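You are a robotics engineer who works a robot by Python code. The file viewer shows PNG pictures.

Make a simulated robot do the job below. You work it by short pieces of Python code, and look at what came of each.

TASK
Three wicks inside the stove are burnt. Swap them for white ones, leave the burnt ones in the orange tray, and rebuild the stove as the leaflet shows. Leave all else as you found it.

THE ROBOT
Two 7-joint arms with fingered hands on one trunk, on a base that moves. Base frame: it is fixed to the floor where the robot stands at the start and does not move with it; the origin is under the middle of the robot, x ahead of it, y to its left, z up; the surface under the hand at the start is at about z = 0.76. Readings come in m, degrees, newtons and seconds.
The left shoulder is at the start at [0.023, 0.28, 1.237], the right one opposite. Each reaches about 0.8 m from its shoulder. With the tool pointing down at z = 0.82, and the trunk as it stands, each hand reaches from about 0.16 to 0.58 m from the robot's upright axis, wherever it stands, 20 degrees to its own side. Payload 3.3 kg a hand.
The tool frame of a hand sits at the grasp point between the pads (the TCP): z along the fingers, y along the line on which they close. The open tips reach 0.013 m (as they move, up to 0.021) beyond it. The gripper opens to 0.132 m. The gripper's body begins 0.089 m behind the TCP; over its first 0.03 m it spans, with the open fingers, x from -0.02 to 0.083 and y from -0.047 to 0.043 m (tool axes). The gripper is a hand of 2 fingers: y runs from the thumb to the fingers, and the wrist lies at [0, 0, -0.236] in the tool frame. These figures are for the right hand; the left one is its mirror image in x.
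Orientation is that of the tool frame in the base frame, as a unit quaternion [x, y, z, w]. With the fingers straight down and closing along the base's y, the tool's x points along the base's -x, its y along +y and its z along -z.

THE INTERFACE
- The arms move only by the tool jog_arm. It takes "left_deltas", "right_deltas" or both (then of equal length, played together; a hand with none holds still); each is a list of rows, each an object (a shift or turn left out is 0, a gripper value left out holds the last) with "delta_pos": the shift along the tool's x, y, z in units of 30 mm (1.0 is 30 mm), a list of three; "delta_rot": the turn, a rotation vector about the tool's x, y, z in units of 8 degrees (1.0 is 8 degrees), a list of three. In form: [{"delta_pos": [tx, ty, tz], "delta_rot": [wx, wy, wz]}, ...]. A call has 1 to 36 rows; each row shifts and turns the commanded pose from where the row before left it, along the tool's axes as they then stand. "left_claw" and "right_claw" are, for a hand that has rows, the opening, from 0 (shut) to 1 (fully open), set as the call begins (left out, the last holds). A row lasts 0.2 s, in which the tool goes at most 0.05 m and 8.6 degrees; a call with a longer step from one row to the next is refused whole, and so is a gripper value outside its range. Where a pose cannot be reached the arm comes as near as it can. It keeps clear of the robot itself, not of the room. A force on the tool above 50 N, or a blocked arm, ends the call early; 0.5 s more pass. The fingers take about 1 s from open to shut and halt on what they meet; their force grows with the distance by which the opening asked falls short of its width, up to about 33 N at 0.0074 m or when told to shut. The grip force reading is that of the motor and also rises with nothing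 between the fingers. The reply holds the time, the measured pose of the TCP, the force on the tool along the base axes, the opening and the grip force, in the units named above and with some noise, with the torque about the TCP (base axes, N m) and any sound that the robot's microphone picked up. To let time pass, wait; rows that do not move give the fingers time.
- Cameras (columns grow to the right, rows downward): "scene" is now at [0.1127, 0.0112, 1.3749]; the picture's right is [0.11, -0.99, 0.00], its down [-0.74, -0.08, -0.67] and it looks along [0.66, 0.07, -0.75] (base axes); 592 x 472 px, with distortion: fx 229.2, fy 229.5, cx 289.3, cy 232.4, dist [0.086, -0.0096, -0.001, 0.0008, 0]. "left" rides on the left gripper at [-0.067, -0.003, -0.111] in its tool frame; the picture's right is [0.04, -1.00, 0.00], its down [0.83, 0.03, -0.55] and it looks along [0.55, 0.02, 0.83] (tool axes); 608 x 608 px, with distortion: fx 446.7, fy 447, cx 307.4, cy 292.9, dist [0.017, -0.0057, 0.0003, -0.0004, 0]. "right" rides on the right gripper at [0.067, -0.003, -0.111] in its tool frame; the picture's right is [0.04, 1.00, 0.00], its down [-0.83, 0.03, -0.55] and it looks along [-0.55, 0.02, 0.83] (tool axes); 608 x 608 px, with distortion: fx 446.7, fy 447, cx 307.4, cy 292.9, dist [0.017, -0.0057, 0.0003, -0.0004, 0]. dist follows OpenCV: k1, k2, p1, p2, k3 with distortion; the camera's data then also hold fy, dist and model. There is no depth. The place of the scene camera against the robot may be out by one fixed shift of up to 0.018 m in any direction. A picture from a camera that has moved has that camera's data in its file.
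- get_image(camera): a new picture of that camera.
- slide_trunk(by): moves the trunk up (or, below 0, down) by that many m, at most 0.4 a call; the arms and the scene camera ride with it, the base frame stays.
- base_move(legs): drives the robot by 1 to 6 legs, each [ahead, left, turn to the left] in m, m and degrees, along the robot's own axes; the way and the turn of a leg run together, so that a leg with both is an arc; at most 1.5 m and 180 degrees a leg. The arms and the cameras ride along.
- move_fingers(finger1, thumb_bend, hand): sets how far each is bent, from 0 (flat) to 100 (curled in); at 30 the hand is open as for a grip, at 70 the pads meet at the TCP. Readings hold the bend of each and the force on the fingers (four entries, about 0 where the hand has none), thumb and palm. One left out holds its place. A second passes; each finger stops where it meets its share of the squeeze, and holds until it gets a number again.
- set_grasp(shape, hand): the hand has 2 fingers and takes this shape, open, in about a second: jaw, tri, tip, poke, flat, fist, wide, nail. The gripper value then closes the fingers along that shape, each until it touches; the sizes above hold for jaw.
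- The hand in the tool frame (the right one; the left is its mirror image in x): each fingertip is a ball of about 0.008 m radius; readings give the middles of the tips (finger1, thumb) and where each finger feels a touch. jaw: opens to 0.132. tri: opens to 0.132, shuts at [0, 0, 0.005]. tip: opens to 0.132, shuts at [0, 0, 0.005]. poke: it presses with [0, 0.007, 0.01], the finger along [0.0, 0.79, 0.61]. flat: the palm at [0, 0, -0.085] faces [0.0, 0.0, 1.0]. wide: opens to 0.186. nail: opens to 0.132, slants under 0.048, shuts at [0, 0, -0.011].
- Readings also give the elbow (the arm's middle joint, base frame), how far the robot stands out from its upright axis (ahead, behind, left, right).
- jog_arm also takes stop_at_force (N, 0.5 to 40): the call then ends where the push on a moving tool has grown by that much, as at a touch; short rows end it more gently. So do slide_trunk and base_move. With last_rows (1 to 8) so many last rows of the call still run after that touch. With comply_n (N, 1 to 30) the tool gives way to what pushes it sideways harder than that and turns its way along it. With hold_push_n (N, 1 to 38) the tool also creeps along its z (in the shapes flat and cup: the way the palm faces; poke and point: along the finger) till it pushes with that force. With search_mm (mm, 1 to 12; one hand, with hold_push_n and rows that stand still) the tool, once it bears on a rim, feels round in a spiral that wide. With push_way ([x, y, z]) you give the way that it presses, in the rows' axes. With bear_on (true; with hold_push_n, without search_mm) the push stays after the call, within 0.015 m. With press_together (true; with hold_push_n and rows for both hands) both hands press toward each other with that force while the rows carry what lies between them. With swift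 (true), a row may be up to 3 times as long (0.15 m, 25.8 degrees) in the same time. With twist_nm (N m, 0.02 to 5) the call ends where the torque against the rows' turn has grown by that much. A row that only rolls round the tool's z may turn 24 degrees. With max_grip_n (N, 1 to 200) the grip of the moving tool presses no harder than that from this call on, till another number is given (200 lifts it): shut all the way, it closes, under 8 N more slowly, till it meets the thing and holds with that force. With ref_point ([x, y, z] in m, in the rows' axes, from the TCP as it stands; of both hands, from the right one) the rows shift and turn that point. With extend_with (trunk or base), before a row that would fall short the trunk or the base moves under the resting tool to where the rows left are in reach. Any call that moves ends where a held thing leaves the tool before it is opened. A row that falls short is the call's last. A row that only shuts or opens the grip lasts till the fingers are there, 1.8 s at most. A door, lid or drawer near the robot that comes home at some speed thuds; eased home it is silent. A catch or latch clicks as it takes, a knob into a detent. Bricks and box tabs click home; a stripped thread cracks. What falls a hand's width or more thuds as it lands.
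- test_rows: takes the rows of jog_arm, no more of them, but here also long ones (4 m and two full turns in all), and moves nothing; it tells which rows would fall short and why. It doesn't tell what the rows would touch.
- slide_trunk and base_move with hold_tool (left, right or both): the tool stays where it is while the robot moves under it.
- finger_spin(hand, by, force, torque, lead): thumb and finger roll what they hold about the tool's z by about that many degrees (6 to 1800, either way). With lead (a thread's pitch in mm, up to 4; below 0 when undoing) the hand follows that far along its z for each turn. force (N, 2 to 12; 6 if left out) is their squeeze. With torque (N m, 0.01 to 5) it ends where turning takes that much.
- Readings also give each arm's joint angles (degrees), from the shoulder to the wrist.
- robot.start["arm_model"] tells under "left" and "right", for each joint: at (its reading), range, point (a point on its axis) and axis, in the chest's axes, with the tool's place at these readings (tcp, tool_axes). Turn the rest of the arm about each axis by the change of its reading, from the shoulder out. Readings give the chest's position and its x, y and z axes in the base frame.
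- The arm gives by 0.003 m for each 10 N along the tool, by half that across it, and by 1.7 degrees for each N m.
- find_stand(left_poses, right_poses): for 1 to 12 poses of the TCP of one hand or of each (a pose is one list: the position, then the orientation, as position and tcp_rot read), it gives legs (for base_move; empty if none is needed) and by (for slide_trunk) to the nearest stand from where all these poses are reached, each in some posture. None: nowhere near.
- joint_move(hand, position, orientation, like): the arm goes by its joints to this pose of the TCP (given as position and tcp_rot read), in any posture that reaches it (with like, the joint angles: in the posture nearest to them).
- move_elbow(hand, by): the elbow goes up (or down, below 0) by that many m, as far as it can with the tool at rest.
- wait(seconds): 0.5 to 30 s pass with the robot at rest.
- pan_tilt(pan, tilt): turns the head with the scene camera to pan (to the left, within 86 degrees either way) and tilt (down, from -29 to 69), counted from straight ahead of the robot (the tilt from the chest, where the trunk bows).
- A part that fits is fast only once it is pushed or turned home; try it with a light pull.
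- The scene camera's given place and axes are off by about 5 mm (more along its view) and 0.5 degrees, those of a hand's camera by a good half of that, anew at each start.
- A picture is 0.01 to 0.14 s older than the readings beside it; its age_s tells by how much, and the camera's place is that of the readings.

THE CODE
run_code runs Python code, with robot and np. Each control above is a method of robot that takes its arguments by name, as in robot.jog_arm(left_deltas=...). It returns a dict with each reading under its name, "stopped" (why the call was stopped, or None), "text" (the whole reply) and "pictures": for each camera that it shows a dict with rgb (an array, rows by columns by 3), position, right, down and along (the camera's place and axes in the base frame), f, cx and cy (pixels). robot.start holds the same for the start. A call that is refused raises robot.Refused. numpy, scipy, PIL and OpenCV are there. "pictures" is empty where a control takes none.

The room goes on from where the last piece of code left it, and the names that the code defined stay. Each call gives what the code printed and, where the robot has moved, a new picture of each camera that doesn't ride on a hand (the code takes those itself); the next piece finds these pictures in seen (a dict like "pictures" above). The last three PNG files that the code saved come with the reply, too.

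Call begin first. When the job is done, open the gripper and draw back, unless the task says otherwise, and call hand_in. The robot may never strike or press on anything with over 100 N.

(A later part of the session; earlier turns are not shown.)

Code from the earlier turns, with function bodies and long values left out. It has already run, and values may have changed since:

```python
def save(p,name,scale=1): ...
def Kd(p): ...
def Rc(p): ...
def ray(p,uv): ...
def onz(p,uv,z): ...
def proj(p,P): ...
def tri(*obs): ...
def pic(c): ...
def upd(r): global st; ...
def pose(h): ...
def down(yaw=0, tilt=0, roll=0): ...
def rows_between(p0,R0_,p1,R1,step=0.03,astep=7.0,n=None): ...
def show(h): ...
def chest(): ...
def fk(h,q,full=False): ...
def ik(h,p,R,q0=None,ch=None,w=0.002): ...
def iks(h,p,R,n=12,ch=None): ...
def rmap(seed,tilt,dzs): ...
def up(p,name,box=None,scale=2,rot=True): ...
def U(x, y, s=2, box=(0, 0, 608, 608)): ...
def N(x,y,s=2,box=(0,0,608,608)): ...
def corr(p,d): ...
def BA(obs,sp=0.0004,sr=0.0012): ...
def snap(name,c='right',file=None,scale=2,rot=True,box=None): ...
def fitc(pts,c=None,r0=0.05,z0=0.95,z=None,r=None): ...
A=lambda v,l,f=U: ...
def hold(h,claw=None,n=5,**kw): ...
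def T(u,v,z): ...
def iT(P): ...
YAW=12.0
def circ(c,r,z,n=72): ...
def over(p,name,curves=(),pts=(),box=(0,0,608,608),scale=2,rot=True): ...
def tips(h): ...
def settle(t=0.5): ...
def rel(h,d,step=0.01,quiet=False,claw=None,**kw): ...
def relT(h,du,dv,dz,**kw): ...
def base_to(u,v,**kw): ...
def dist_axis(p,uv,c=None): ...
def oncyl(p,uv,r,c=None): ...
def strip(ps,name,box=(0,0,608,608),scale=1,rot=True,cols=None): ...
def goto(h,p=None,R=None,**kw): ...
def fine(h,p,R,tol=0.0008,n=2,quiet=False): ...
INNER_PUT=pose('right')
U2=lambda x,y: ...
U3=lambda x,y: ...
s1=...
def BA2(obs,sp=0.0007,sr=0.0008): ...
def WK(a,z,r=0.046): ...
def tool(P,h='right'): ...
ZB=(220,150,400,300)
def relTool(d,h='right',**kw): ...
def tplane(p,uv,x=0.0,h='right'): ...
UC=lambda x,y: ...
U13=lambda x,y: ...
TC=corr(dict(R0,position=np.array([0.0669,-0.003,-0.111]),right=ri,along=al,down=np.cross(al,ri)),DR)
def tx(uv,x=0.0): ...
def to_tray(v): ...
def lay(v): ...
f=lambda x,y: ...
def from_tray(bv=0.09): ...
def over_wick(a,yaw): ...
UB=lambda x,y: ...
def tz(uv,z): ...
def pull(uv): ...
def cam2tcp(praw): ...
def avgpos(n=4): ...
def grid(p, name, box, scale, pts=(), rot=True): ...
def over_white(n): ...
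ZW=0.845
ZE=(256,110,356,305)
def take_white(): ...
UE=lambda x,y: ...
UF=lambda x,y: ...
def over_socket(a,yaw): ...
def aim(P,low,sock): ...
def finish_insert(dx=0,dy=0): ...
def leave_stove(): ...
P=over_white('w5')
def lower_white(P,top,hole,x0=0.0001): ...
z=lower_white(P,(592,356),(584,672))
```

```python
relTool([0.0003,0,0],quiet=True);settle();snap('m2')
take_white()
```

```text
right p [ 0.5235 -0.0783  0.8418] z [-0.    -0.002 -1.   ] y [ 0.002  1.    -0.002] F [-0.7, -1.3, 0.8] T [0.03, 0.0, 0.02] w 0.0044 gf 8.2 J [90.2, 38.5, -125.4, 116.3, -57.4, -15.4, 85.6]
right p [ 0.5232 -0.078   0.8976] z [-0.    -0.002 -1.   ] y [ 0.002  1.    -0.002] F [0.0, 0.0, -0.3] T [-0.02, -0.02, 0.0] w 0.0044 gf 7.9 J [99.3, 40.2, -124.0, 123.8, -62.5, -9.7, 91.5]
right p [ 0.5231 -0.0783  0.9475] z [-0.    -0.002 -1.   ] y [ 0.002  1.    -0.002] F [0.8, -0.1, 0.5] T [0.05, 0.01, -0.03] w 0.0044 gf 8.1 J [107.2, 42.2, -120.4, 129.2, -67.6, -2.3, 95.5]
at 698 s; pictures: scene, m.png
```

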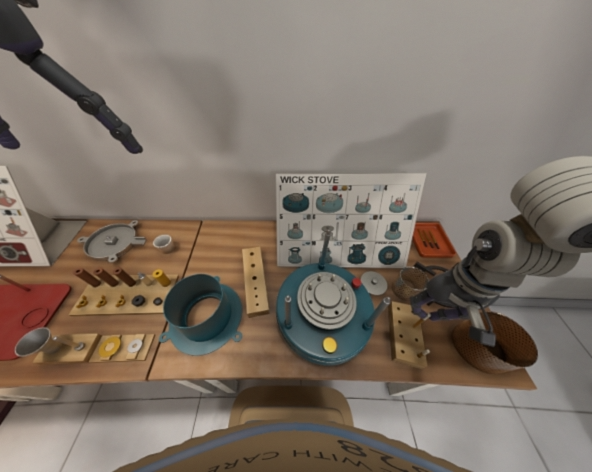

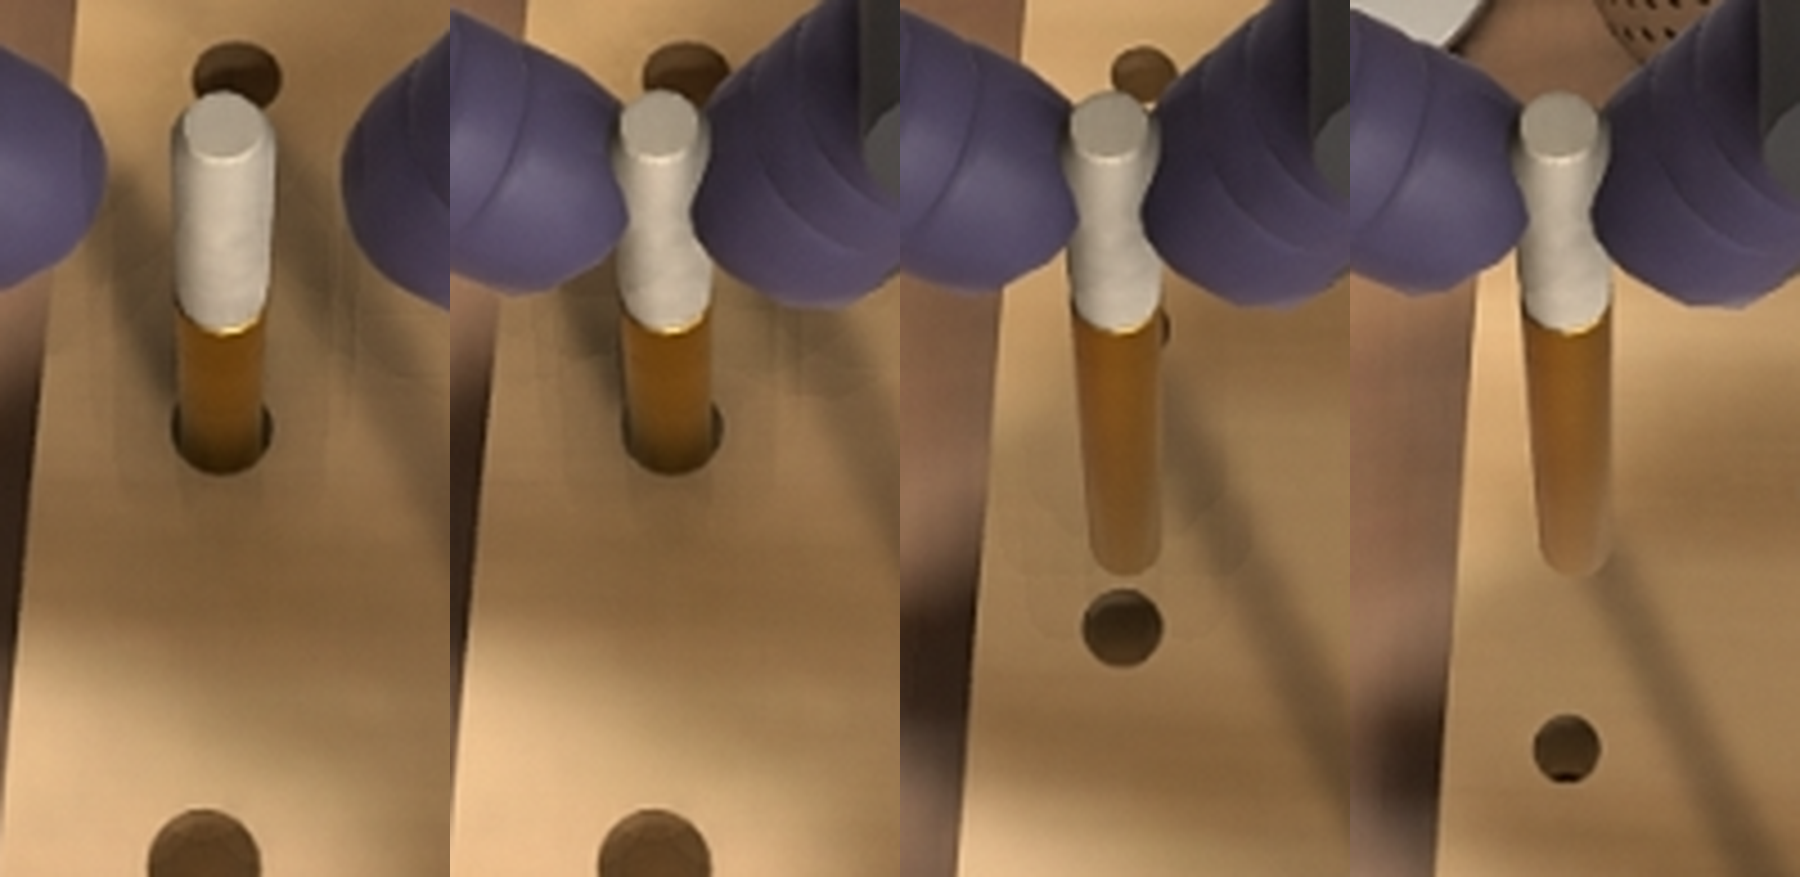

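```python
P=over_socket(112.5,112.5)
```

```text
right p [0.519  0.1614 0.9784] z [ 0.003 -0.004 -1.   ] y [-0.822 -0.57  -0.   ] F [-0.2, -0.5, 0.1] T [0.03, -0.03, 0.01] w 0.0055 gf 3.8 J [117.5, -8.2, -124.0, 98.1, -49.4, 21.1, -6.5]
avg [0.5192 0.1613 0.9778] sd mm [0.17 0.06 0.66]
at 714 s; pictures: scene, c0.png, m.png
```

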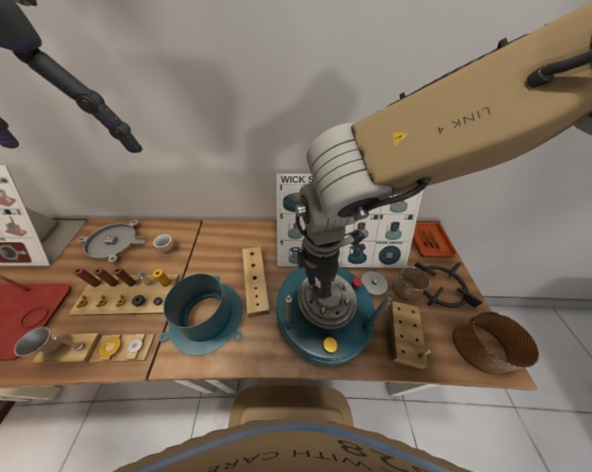

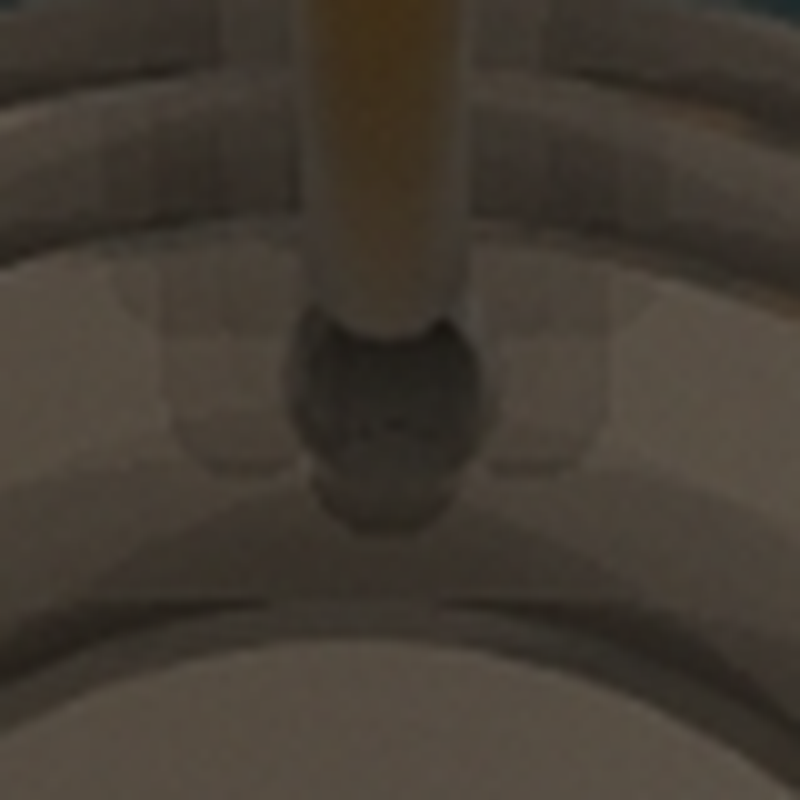

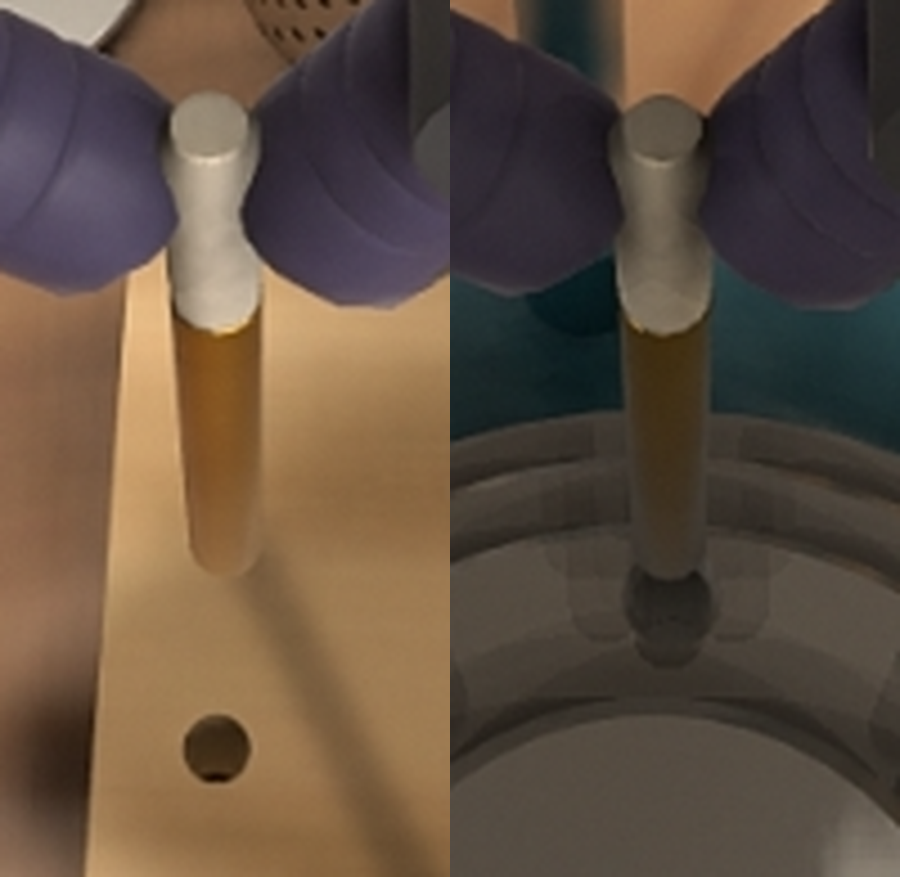

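```python
def aim(P,low,sock,zb=0.0775):
    B=tz(UF(*low),zb)-[0.0034,0,0];S=tz(UF(*sock),P[2]-0.8845);print('bottom',B,'socket',S);return B,S
def enter(P,low,sock):
    B,S=aim(P,low,sock);d=S-B
    relTool([d[0]-0.0005,d[1],0.009],step=0.005,quiet=True);a=snap('n2')
    r=relTool([0,0,0.022],step=0.004,stop_at_force=2);b=snap('n3')
    strip([a,b],'m.png',box=ZE,scale=4.5)
enter(P,(387,341),(391,378))
```

```text
bottom [-0.0001  0.0003  0.0775] socket [-0.0003  0.0003  0.0933]
right p [0.5189 0.162  0.9459] z [ 0.004 -0.005 -1.   ] y [-0.822 -0.57  -0.001] F [-0.2, 0.8, -1.1] T [-0.03, 0.02, 0.0] w 0.0055 gf 3.5 J [111.5, -8.8, -124.7, 95.7, -50.7, 16.8, -8.4]
at 716 s; pictures: scene, m.png
```

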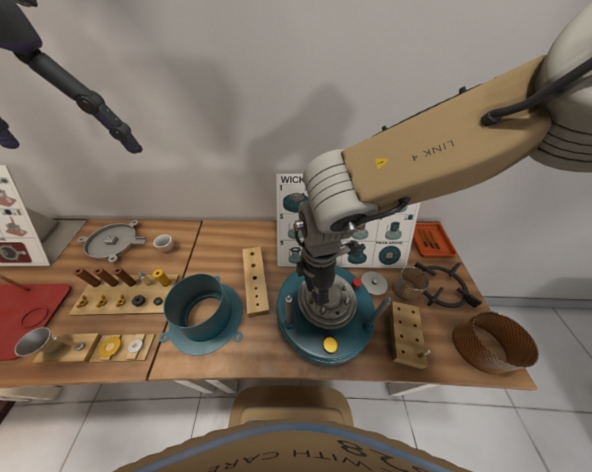

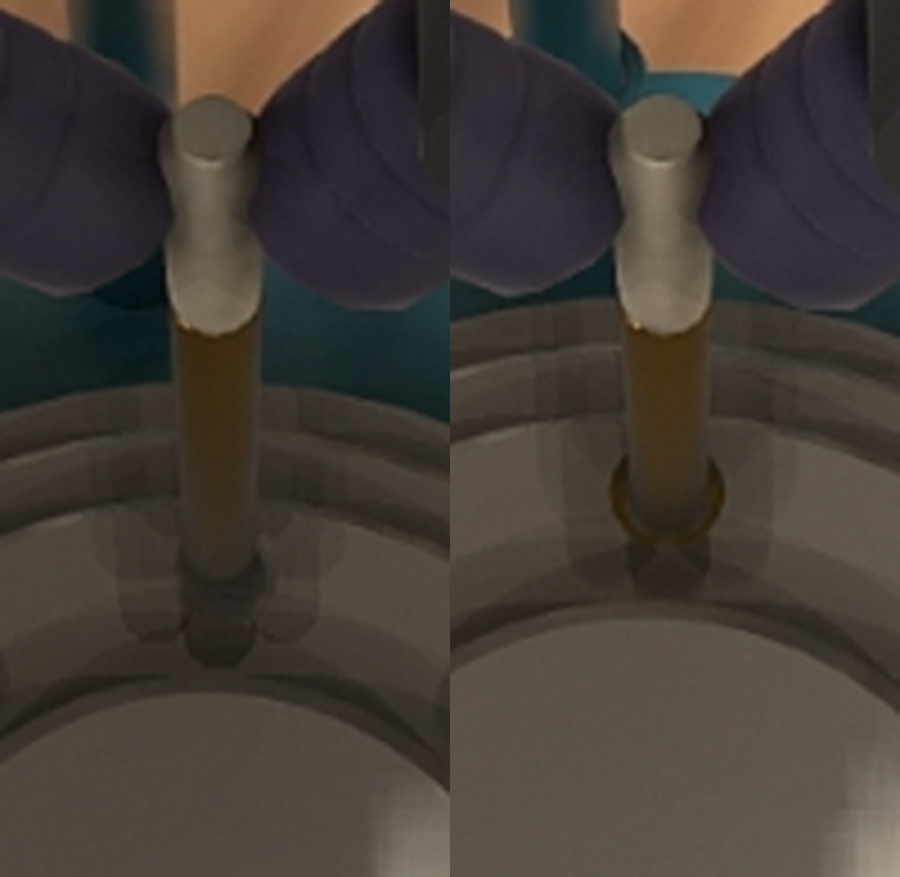

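```python
finish_insert(0,0)
```

```text
right p [0.5186 0.1626 0.9063] z [ 0.004 -0.005 -1.   ] y [-0.822 -0.57  -0.001] F [0.5, 0.1, 2.9] T [0.02, -0.05, 0.04] w 0.0055 gf 4.0 J [103.2, -9.2, -125.1, 91.6, -52.8, 11.1, -11.8]
at 724 s; pictures: scene, m.png, c0.png
```

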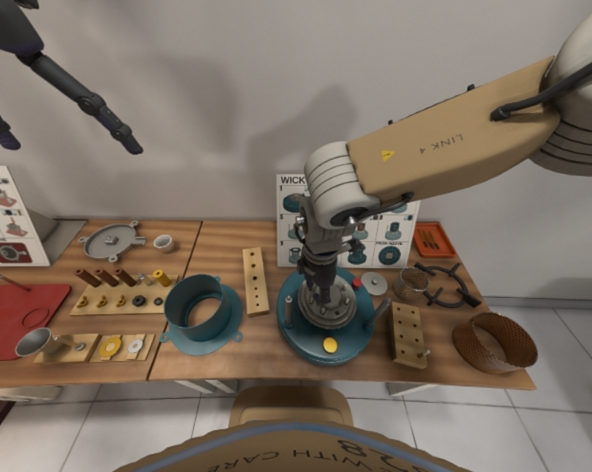

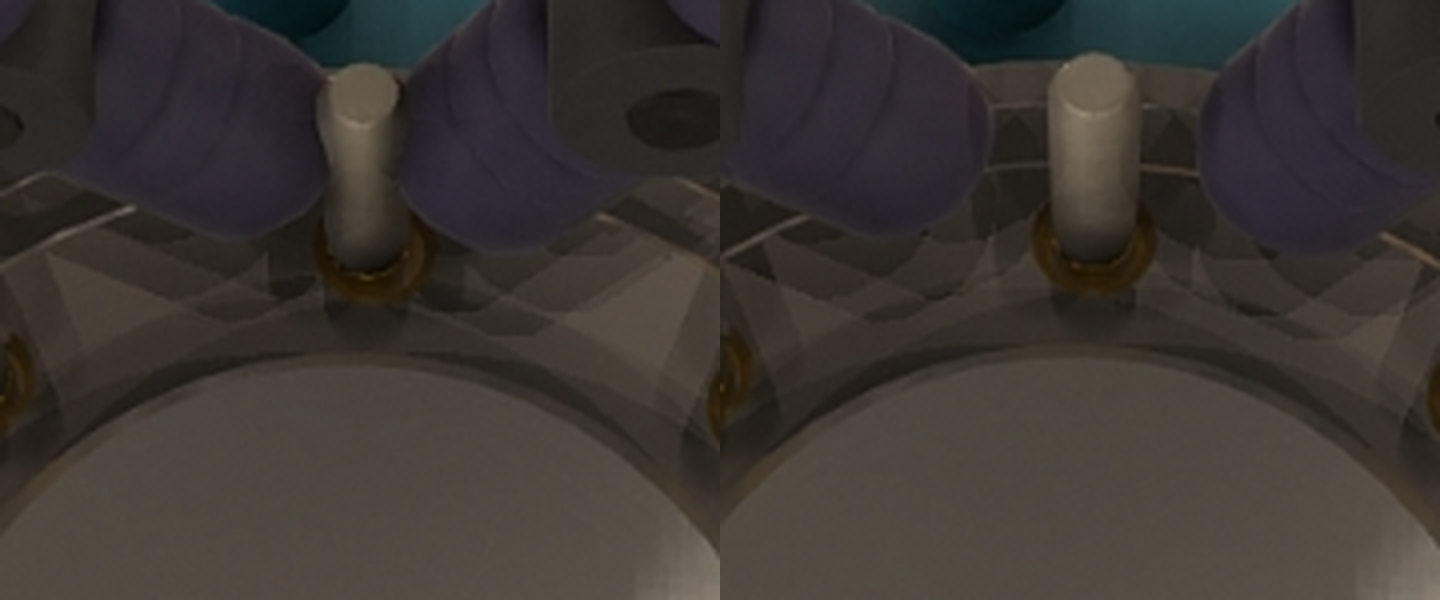

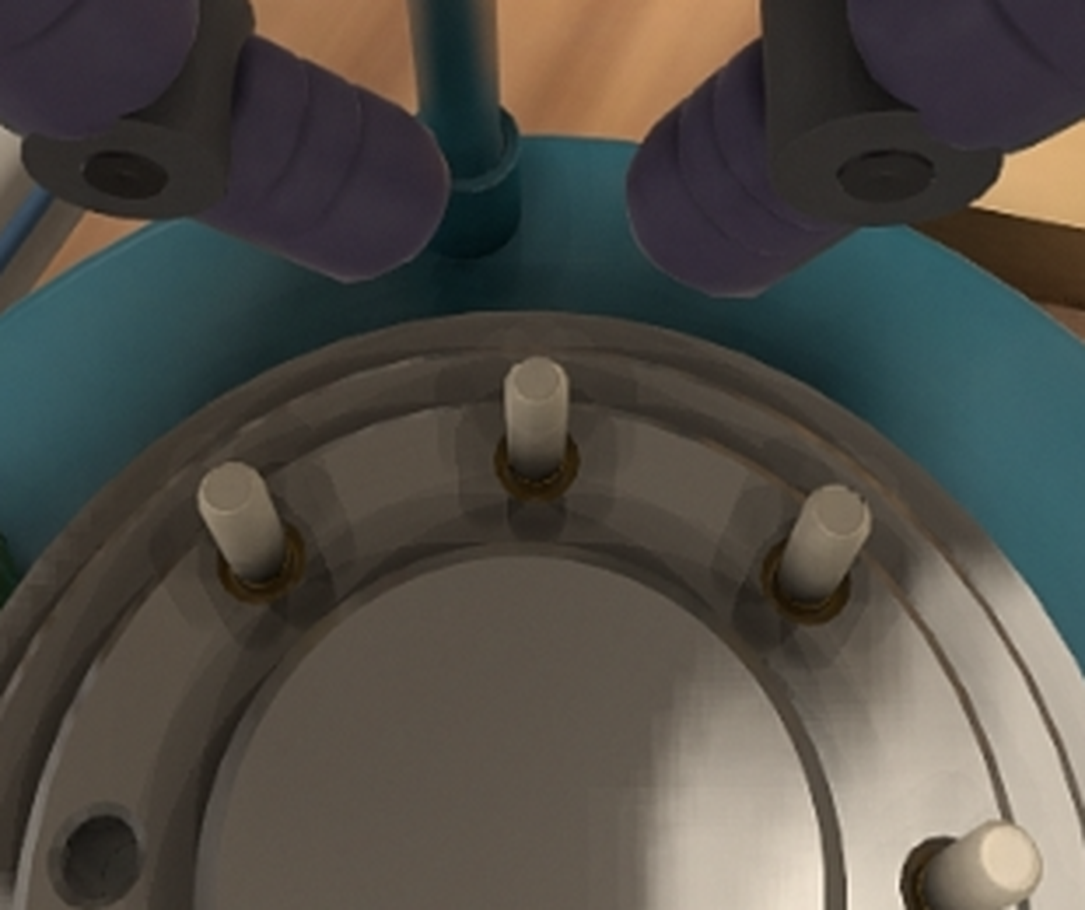

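```python
leave_stove();P=over_white('w8')
```

```text
every row is in reach
right p [ 0.4865 -0.1123  0.8655] z [-0.004  0.002 -1.   ] y [-0.002  1.     0.002] F [0.1, -0.3, -0.3] T [-0.02, 0.0, 0.01] w 0.0158 gf 0.1 J [90.5, 48.1, -123.4, 128.3, -62.6, -19.9, 87.2]
avg [ 0.4862 -0.1122  0.8649] sd mm [0.14 0.22 0.85]
at 742 s; pictures: scene, c0.png
```

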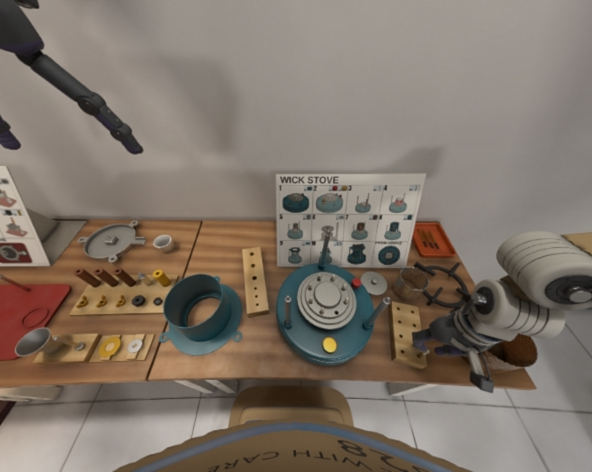

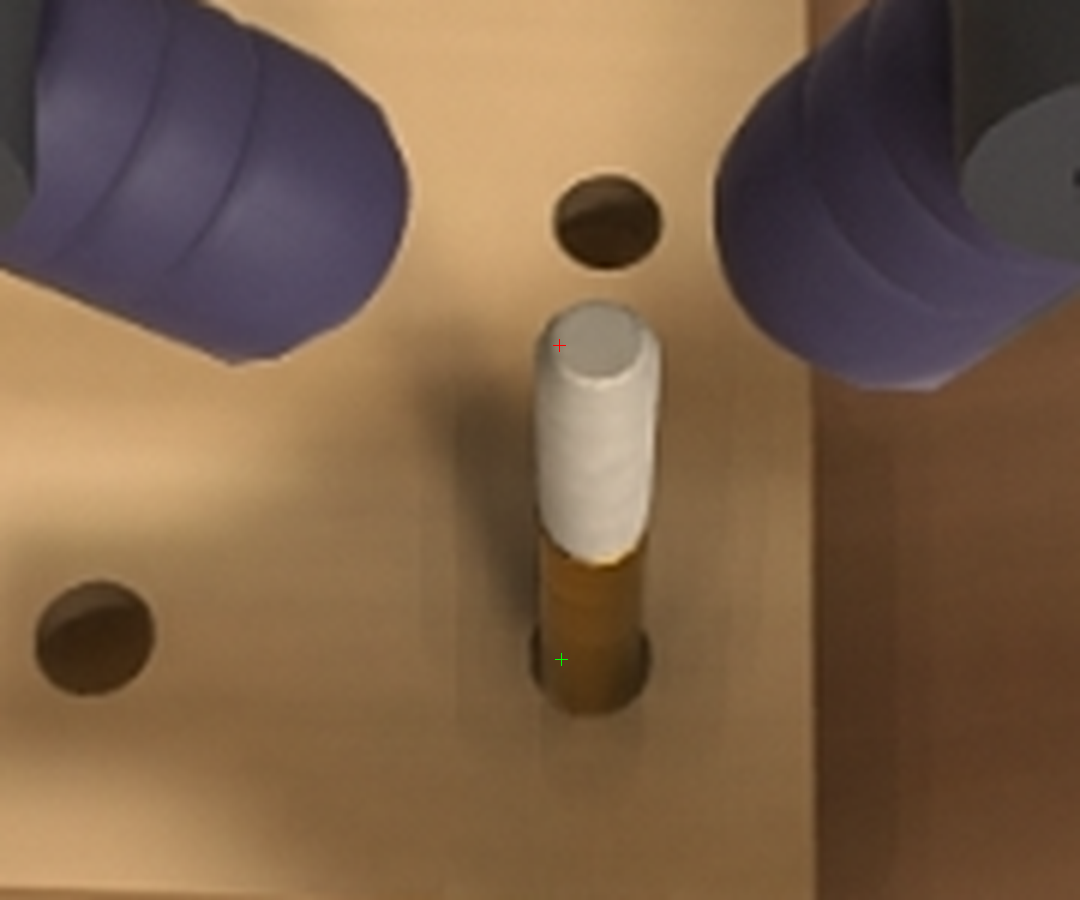

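```python
z=lower_white(P,(598,340),(590,659),x0=0.0);print(z)
```

```text
[-0.0004 -0.0022  0.0199] [-0.0001 -0.002   0.0689]
avg [ 0.4865 -0.1141  0.8415] sd mm [0.86 0.62 0.74]
0.8417355223298655
at 747 s; pictures: scene, c0.png
```

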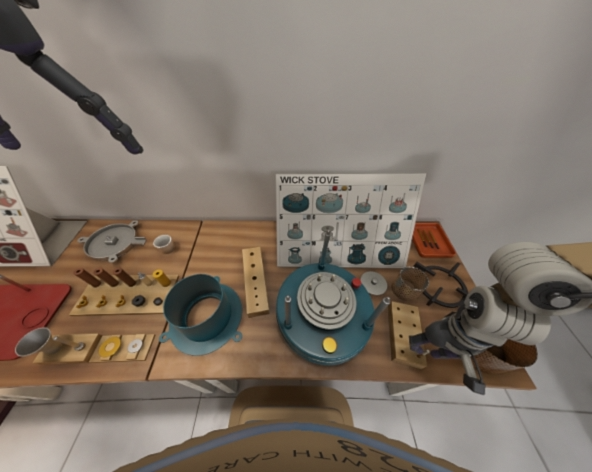

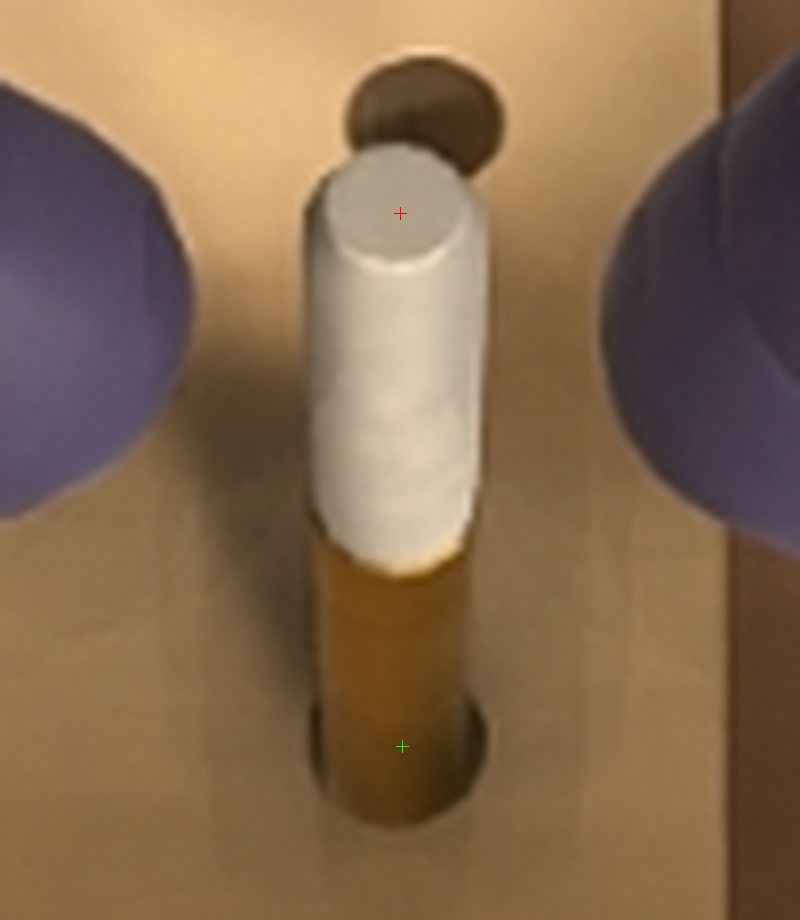

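```python
relTool([-0.0007,0,0],quiet=True);settle();snap('m2')
take_white()
```

```text
right p [ 0.4874 -0.1146  0.8421] z [-0.004  0.004 -1.   ] y [-0.002  1.     0.004] F [0.2, -1.0, -0.7] T [0.02, 0.0, 0.02] w 0.0039 gf 3.0 J [86.3, 48.0, -123.9, 124.3, -59.4, -22.3, 83.0]
right p [ 0.4875 -0.1142  0.8965] z [-0.004  0.004 -1.   ] y [-0.002  1.     0.004] F [-0.3, -0.4, -0.1] T [0.01, 0.03, -0.03] w 0.0039 gf 3.9 J [95.4, 50.3, -120.7, 132.8, -67.4, -15.6, 90.5]
right p [ 0.4875 -0.1142  0.9463] z [-0.002  0.004 -1.   ] y [-0.002  1.     0.004] F [0.1, -0.2, 0.3] T [0.03, 0.0, 0.03] w 0.0039 gf 3.2 J [104.2, 51.9, -116.7, 139.4, -73.1, -6.4, 96.5]
at 757 s; pictures: scene, m.png
```

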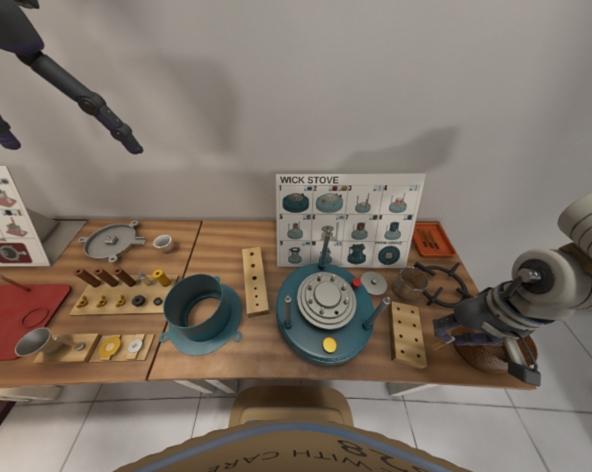

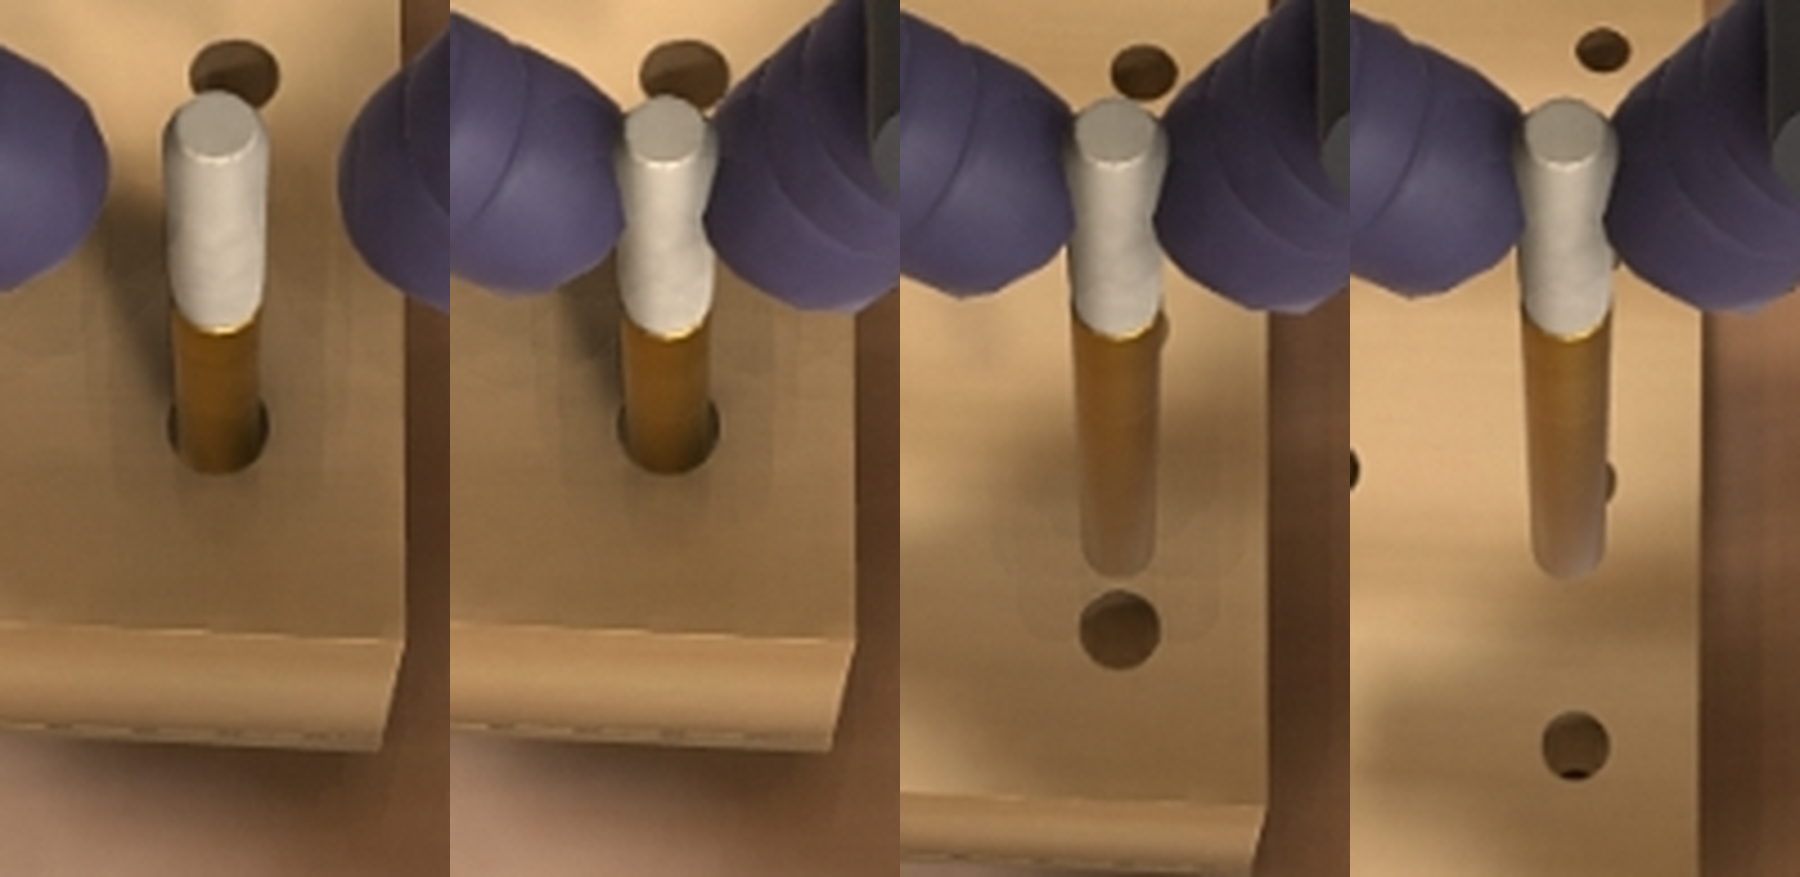

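```python
relT('right',0.07,0.01,0.08,step=0.02,quiet=True)
P=over_socket(-157.5,22.5)
```

```text
right p [0.5078 0.0971 0.9774] z [-0.002 -0.001 -1.   ] y [-0.567  0.824  0.001] F [1.2, 0.4, -0.5] T [-0.01, 0.01, -0.03] w 0.0042 gf 3.3 J [113.9, 5.4, -118.5, 112.8, -57.6, 11.7, 82.5]
avg [0.5086 0.0973 0.9779] sd mm [0.93 0.19 0.34]
at 772 s; pictures: scene, c0.png, m.png
```

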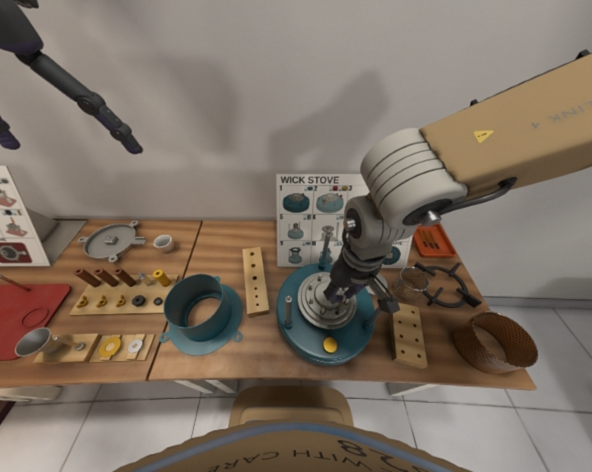

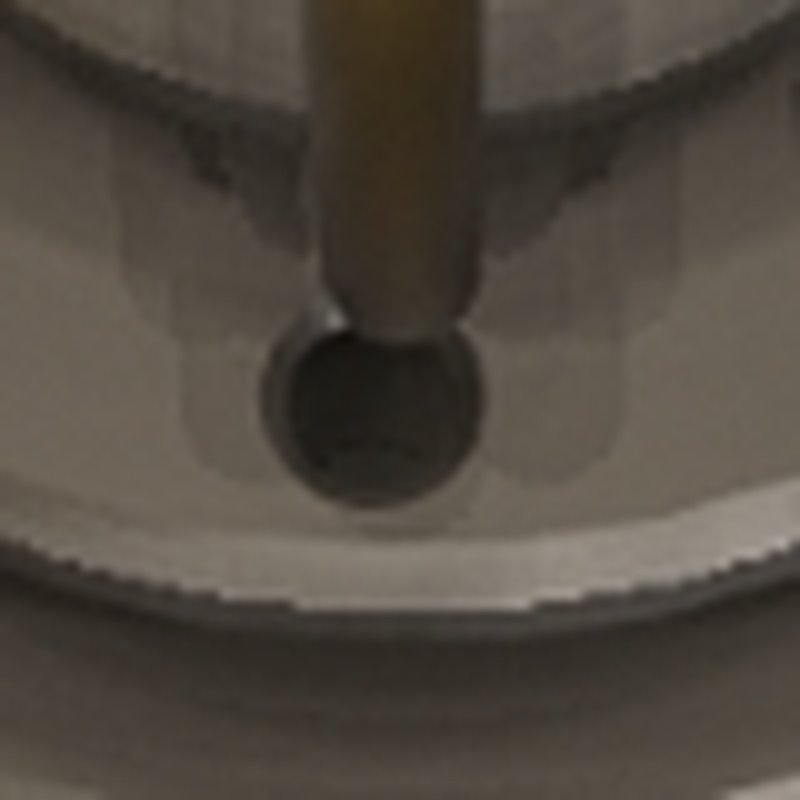

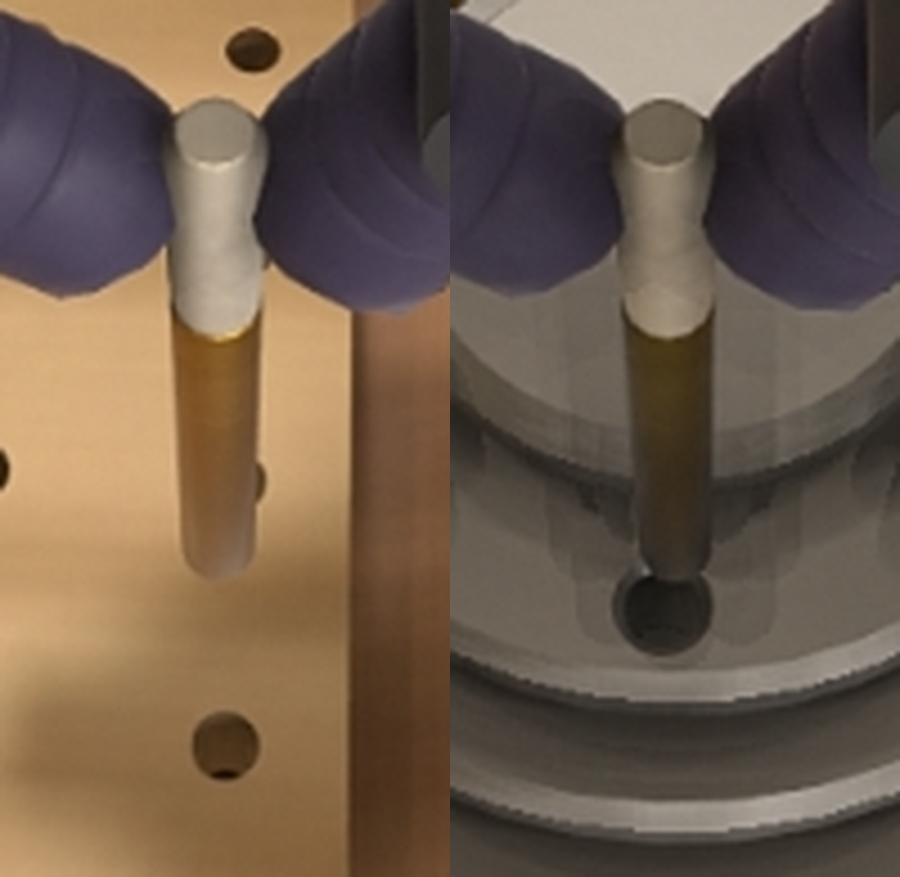

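```python
enter(P,(401,344),(374,398))
```

```text
bottom [-0.     -0.0003  0.0775] socket [0.0006 0.0011 0.0934]
right p [0.5081 0.0984 0.9457] z [ 0.  0. -1.] y [-0.567  0.824  0.   ] F [-0.3, -0.1, 0.0] T [0.01, 0.02, 0.01] w 0.0042 gf 3.9 J [109.2, 4.0, -120.8, 110.8, -56.5, 7.3, 81.6]
at 774 s; pictures: scene, m.png
```

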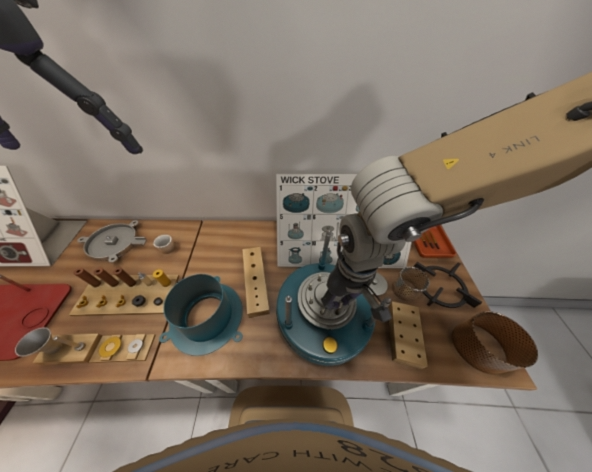

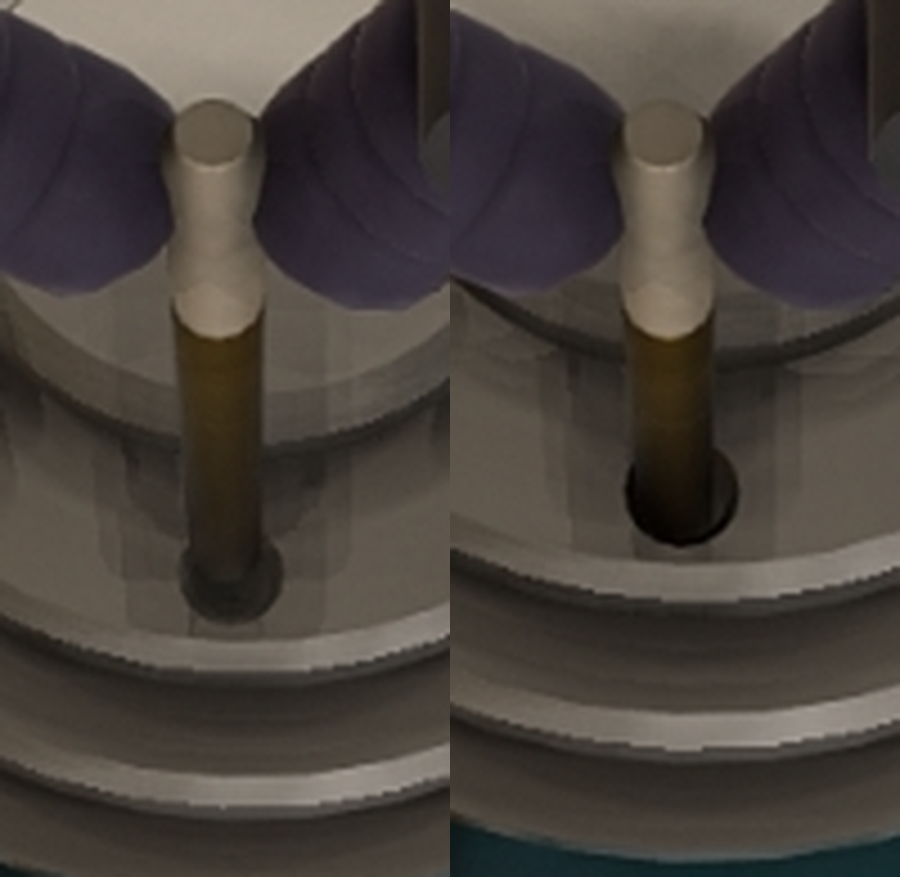

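```python
finish_insert(0,-0.001)
leave_stove()
goto('right',T(0.02,-0.16,1.06),down(YAW+90,20),quiet=True,claw=0.6)
goto('right',T(0.04,-0.135,0.93),down(YAW+100,40),step=0.015,stop_at_force=4);settle();a=snap('j4')
over(a,'c1.png',[],[WK(k,0.9093) for k in s1],box=(120,170,490,420),scale=3.5)
goto('right',T(0.02,-0.16,1.05),down(YAW+90,20),quiet=True)
```

```text
right p [0.5087 0.0962 0.9042] z [ 0.  0. -1.] y [-0.567  0.824  0.   ] F [-0.2, 0.1, 2.4] T [0.0, 0.02, 0.01] w 0.005 gf 4.1 J [103.8, 2.2, -125.2, 107.2, -53.4, 2.9, 79.4]
right p [ 0.6149 -0.0001  0.9286] z [-0.241  0.595 -0.767] y [-0.927 -0.376 -0.001] F [0.2, 0.1, 0.1] T [-0.01, 0.0, 0.0] w 0.0789 gf 0.0 J [94.5, 44.7, -124.9, 85.2, -33.0, 38.1, -49.0]
at 797 s; pictures: scene, m.png, c0.png, c1.png
```

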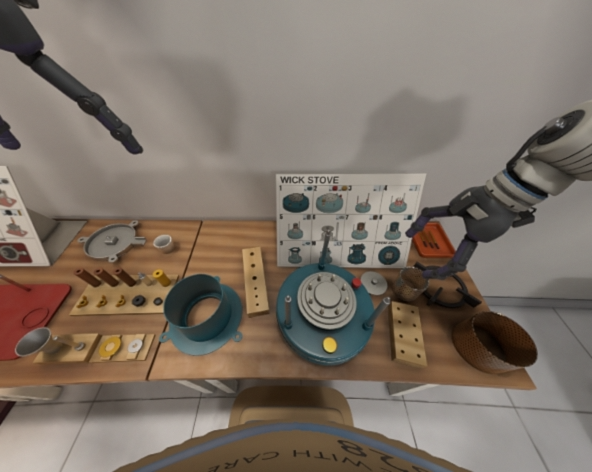

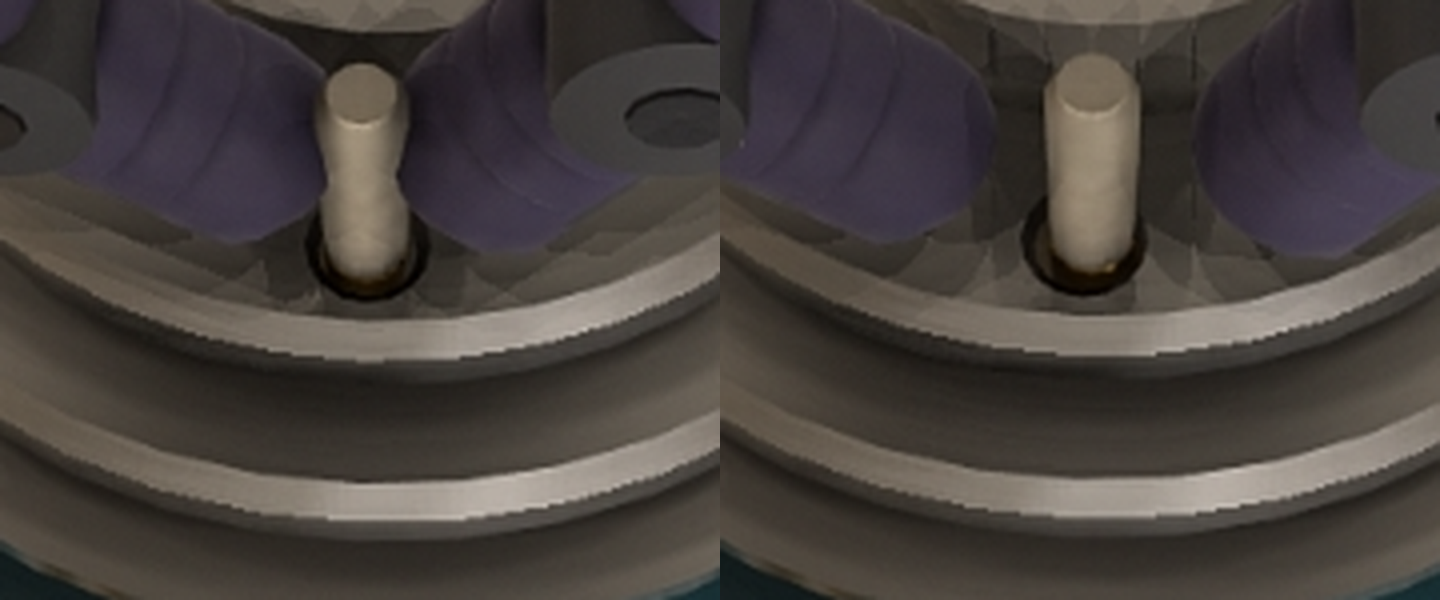

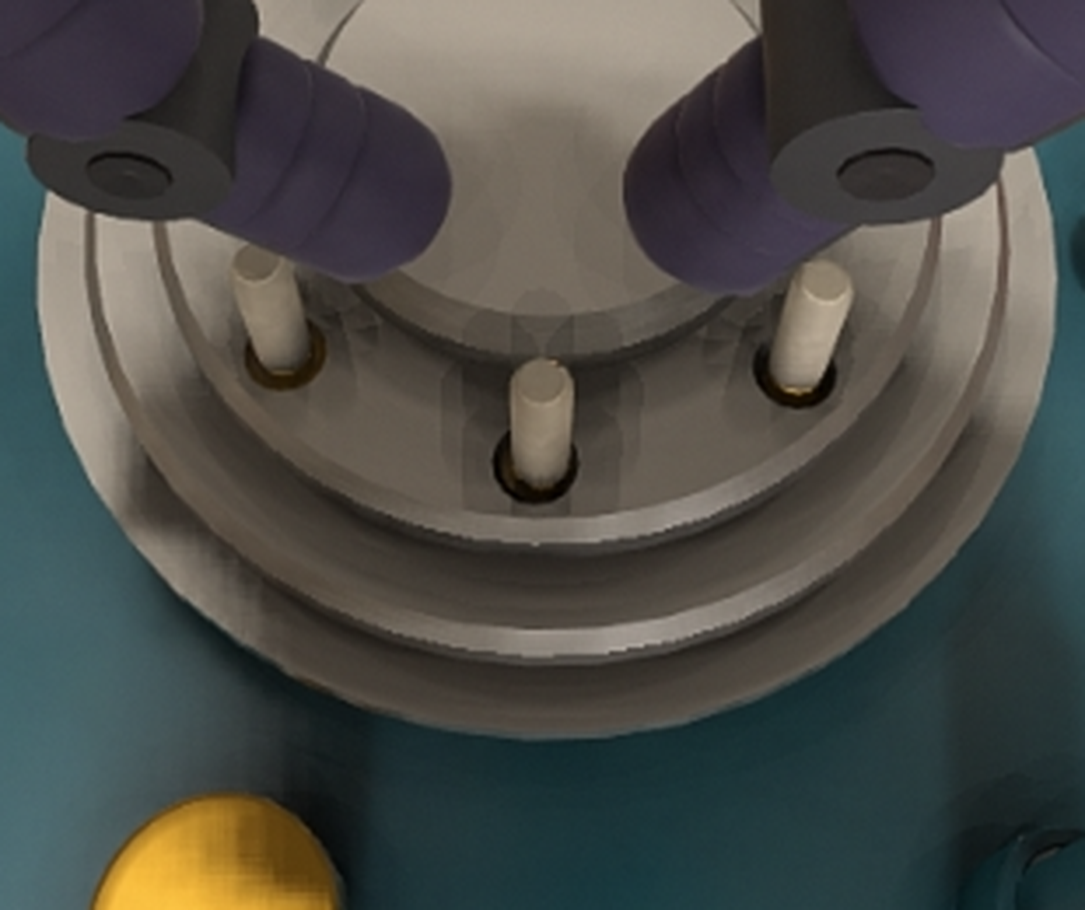

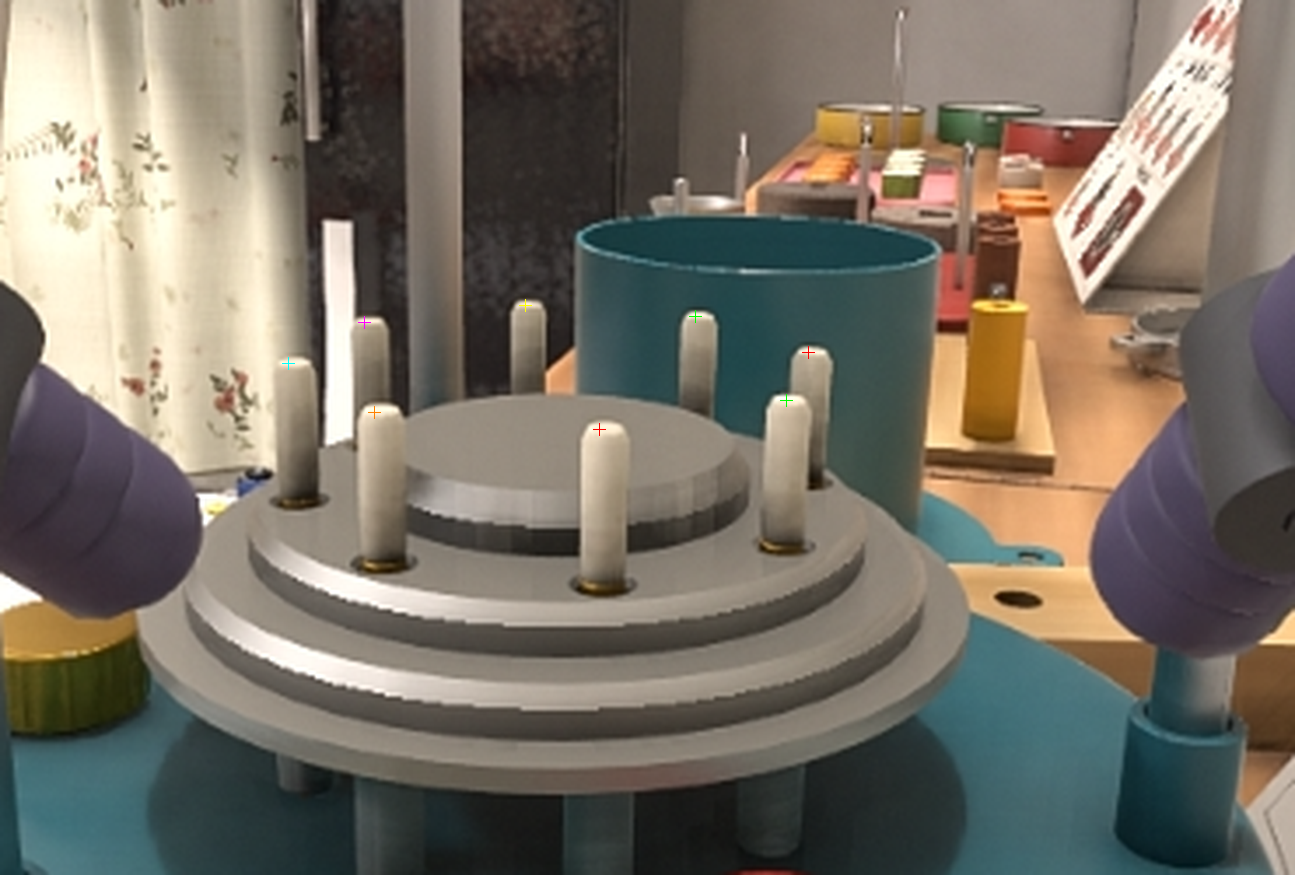

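```python
IP=INNER_PUT[0]
goto('right',[IP[0],IP[1],1.0],down(YAW),quiet=True,claw=0.68)
goto('right',[IP[0],IP[1],0.865],down(YAW),step=0.015,stop_at_force=3);settle()
a=snap('o1');z=pose('right')[0][2]
def gridc(p,name,curves,pts=(),box=(0,0,608,608),scale=2):
    over(dict(TC,rgb=p['rgb']),name,curves,pts,box=box,scale=scale)
gridc(a,'c0.png',[circ((0,0),0.0368,z-0.836)],box=(130,60,480,380),scale=3)
```

```text
right p [ 0.6789 -0.1114  0.8649] z [ 0.    -0.002 -1.   ] y [-0.203  0.979 -0.002] F [-0.2, -0.4, 0.1] T [-0.02, -0.02, 0.01] w 0.0893 gf 0.0 J [92.4, 33.5, -123.8, 75.7, -58.3, 9.1, 44.7]
at 807 s; pictures: scene, c0.png
```

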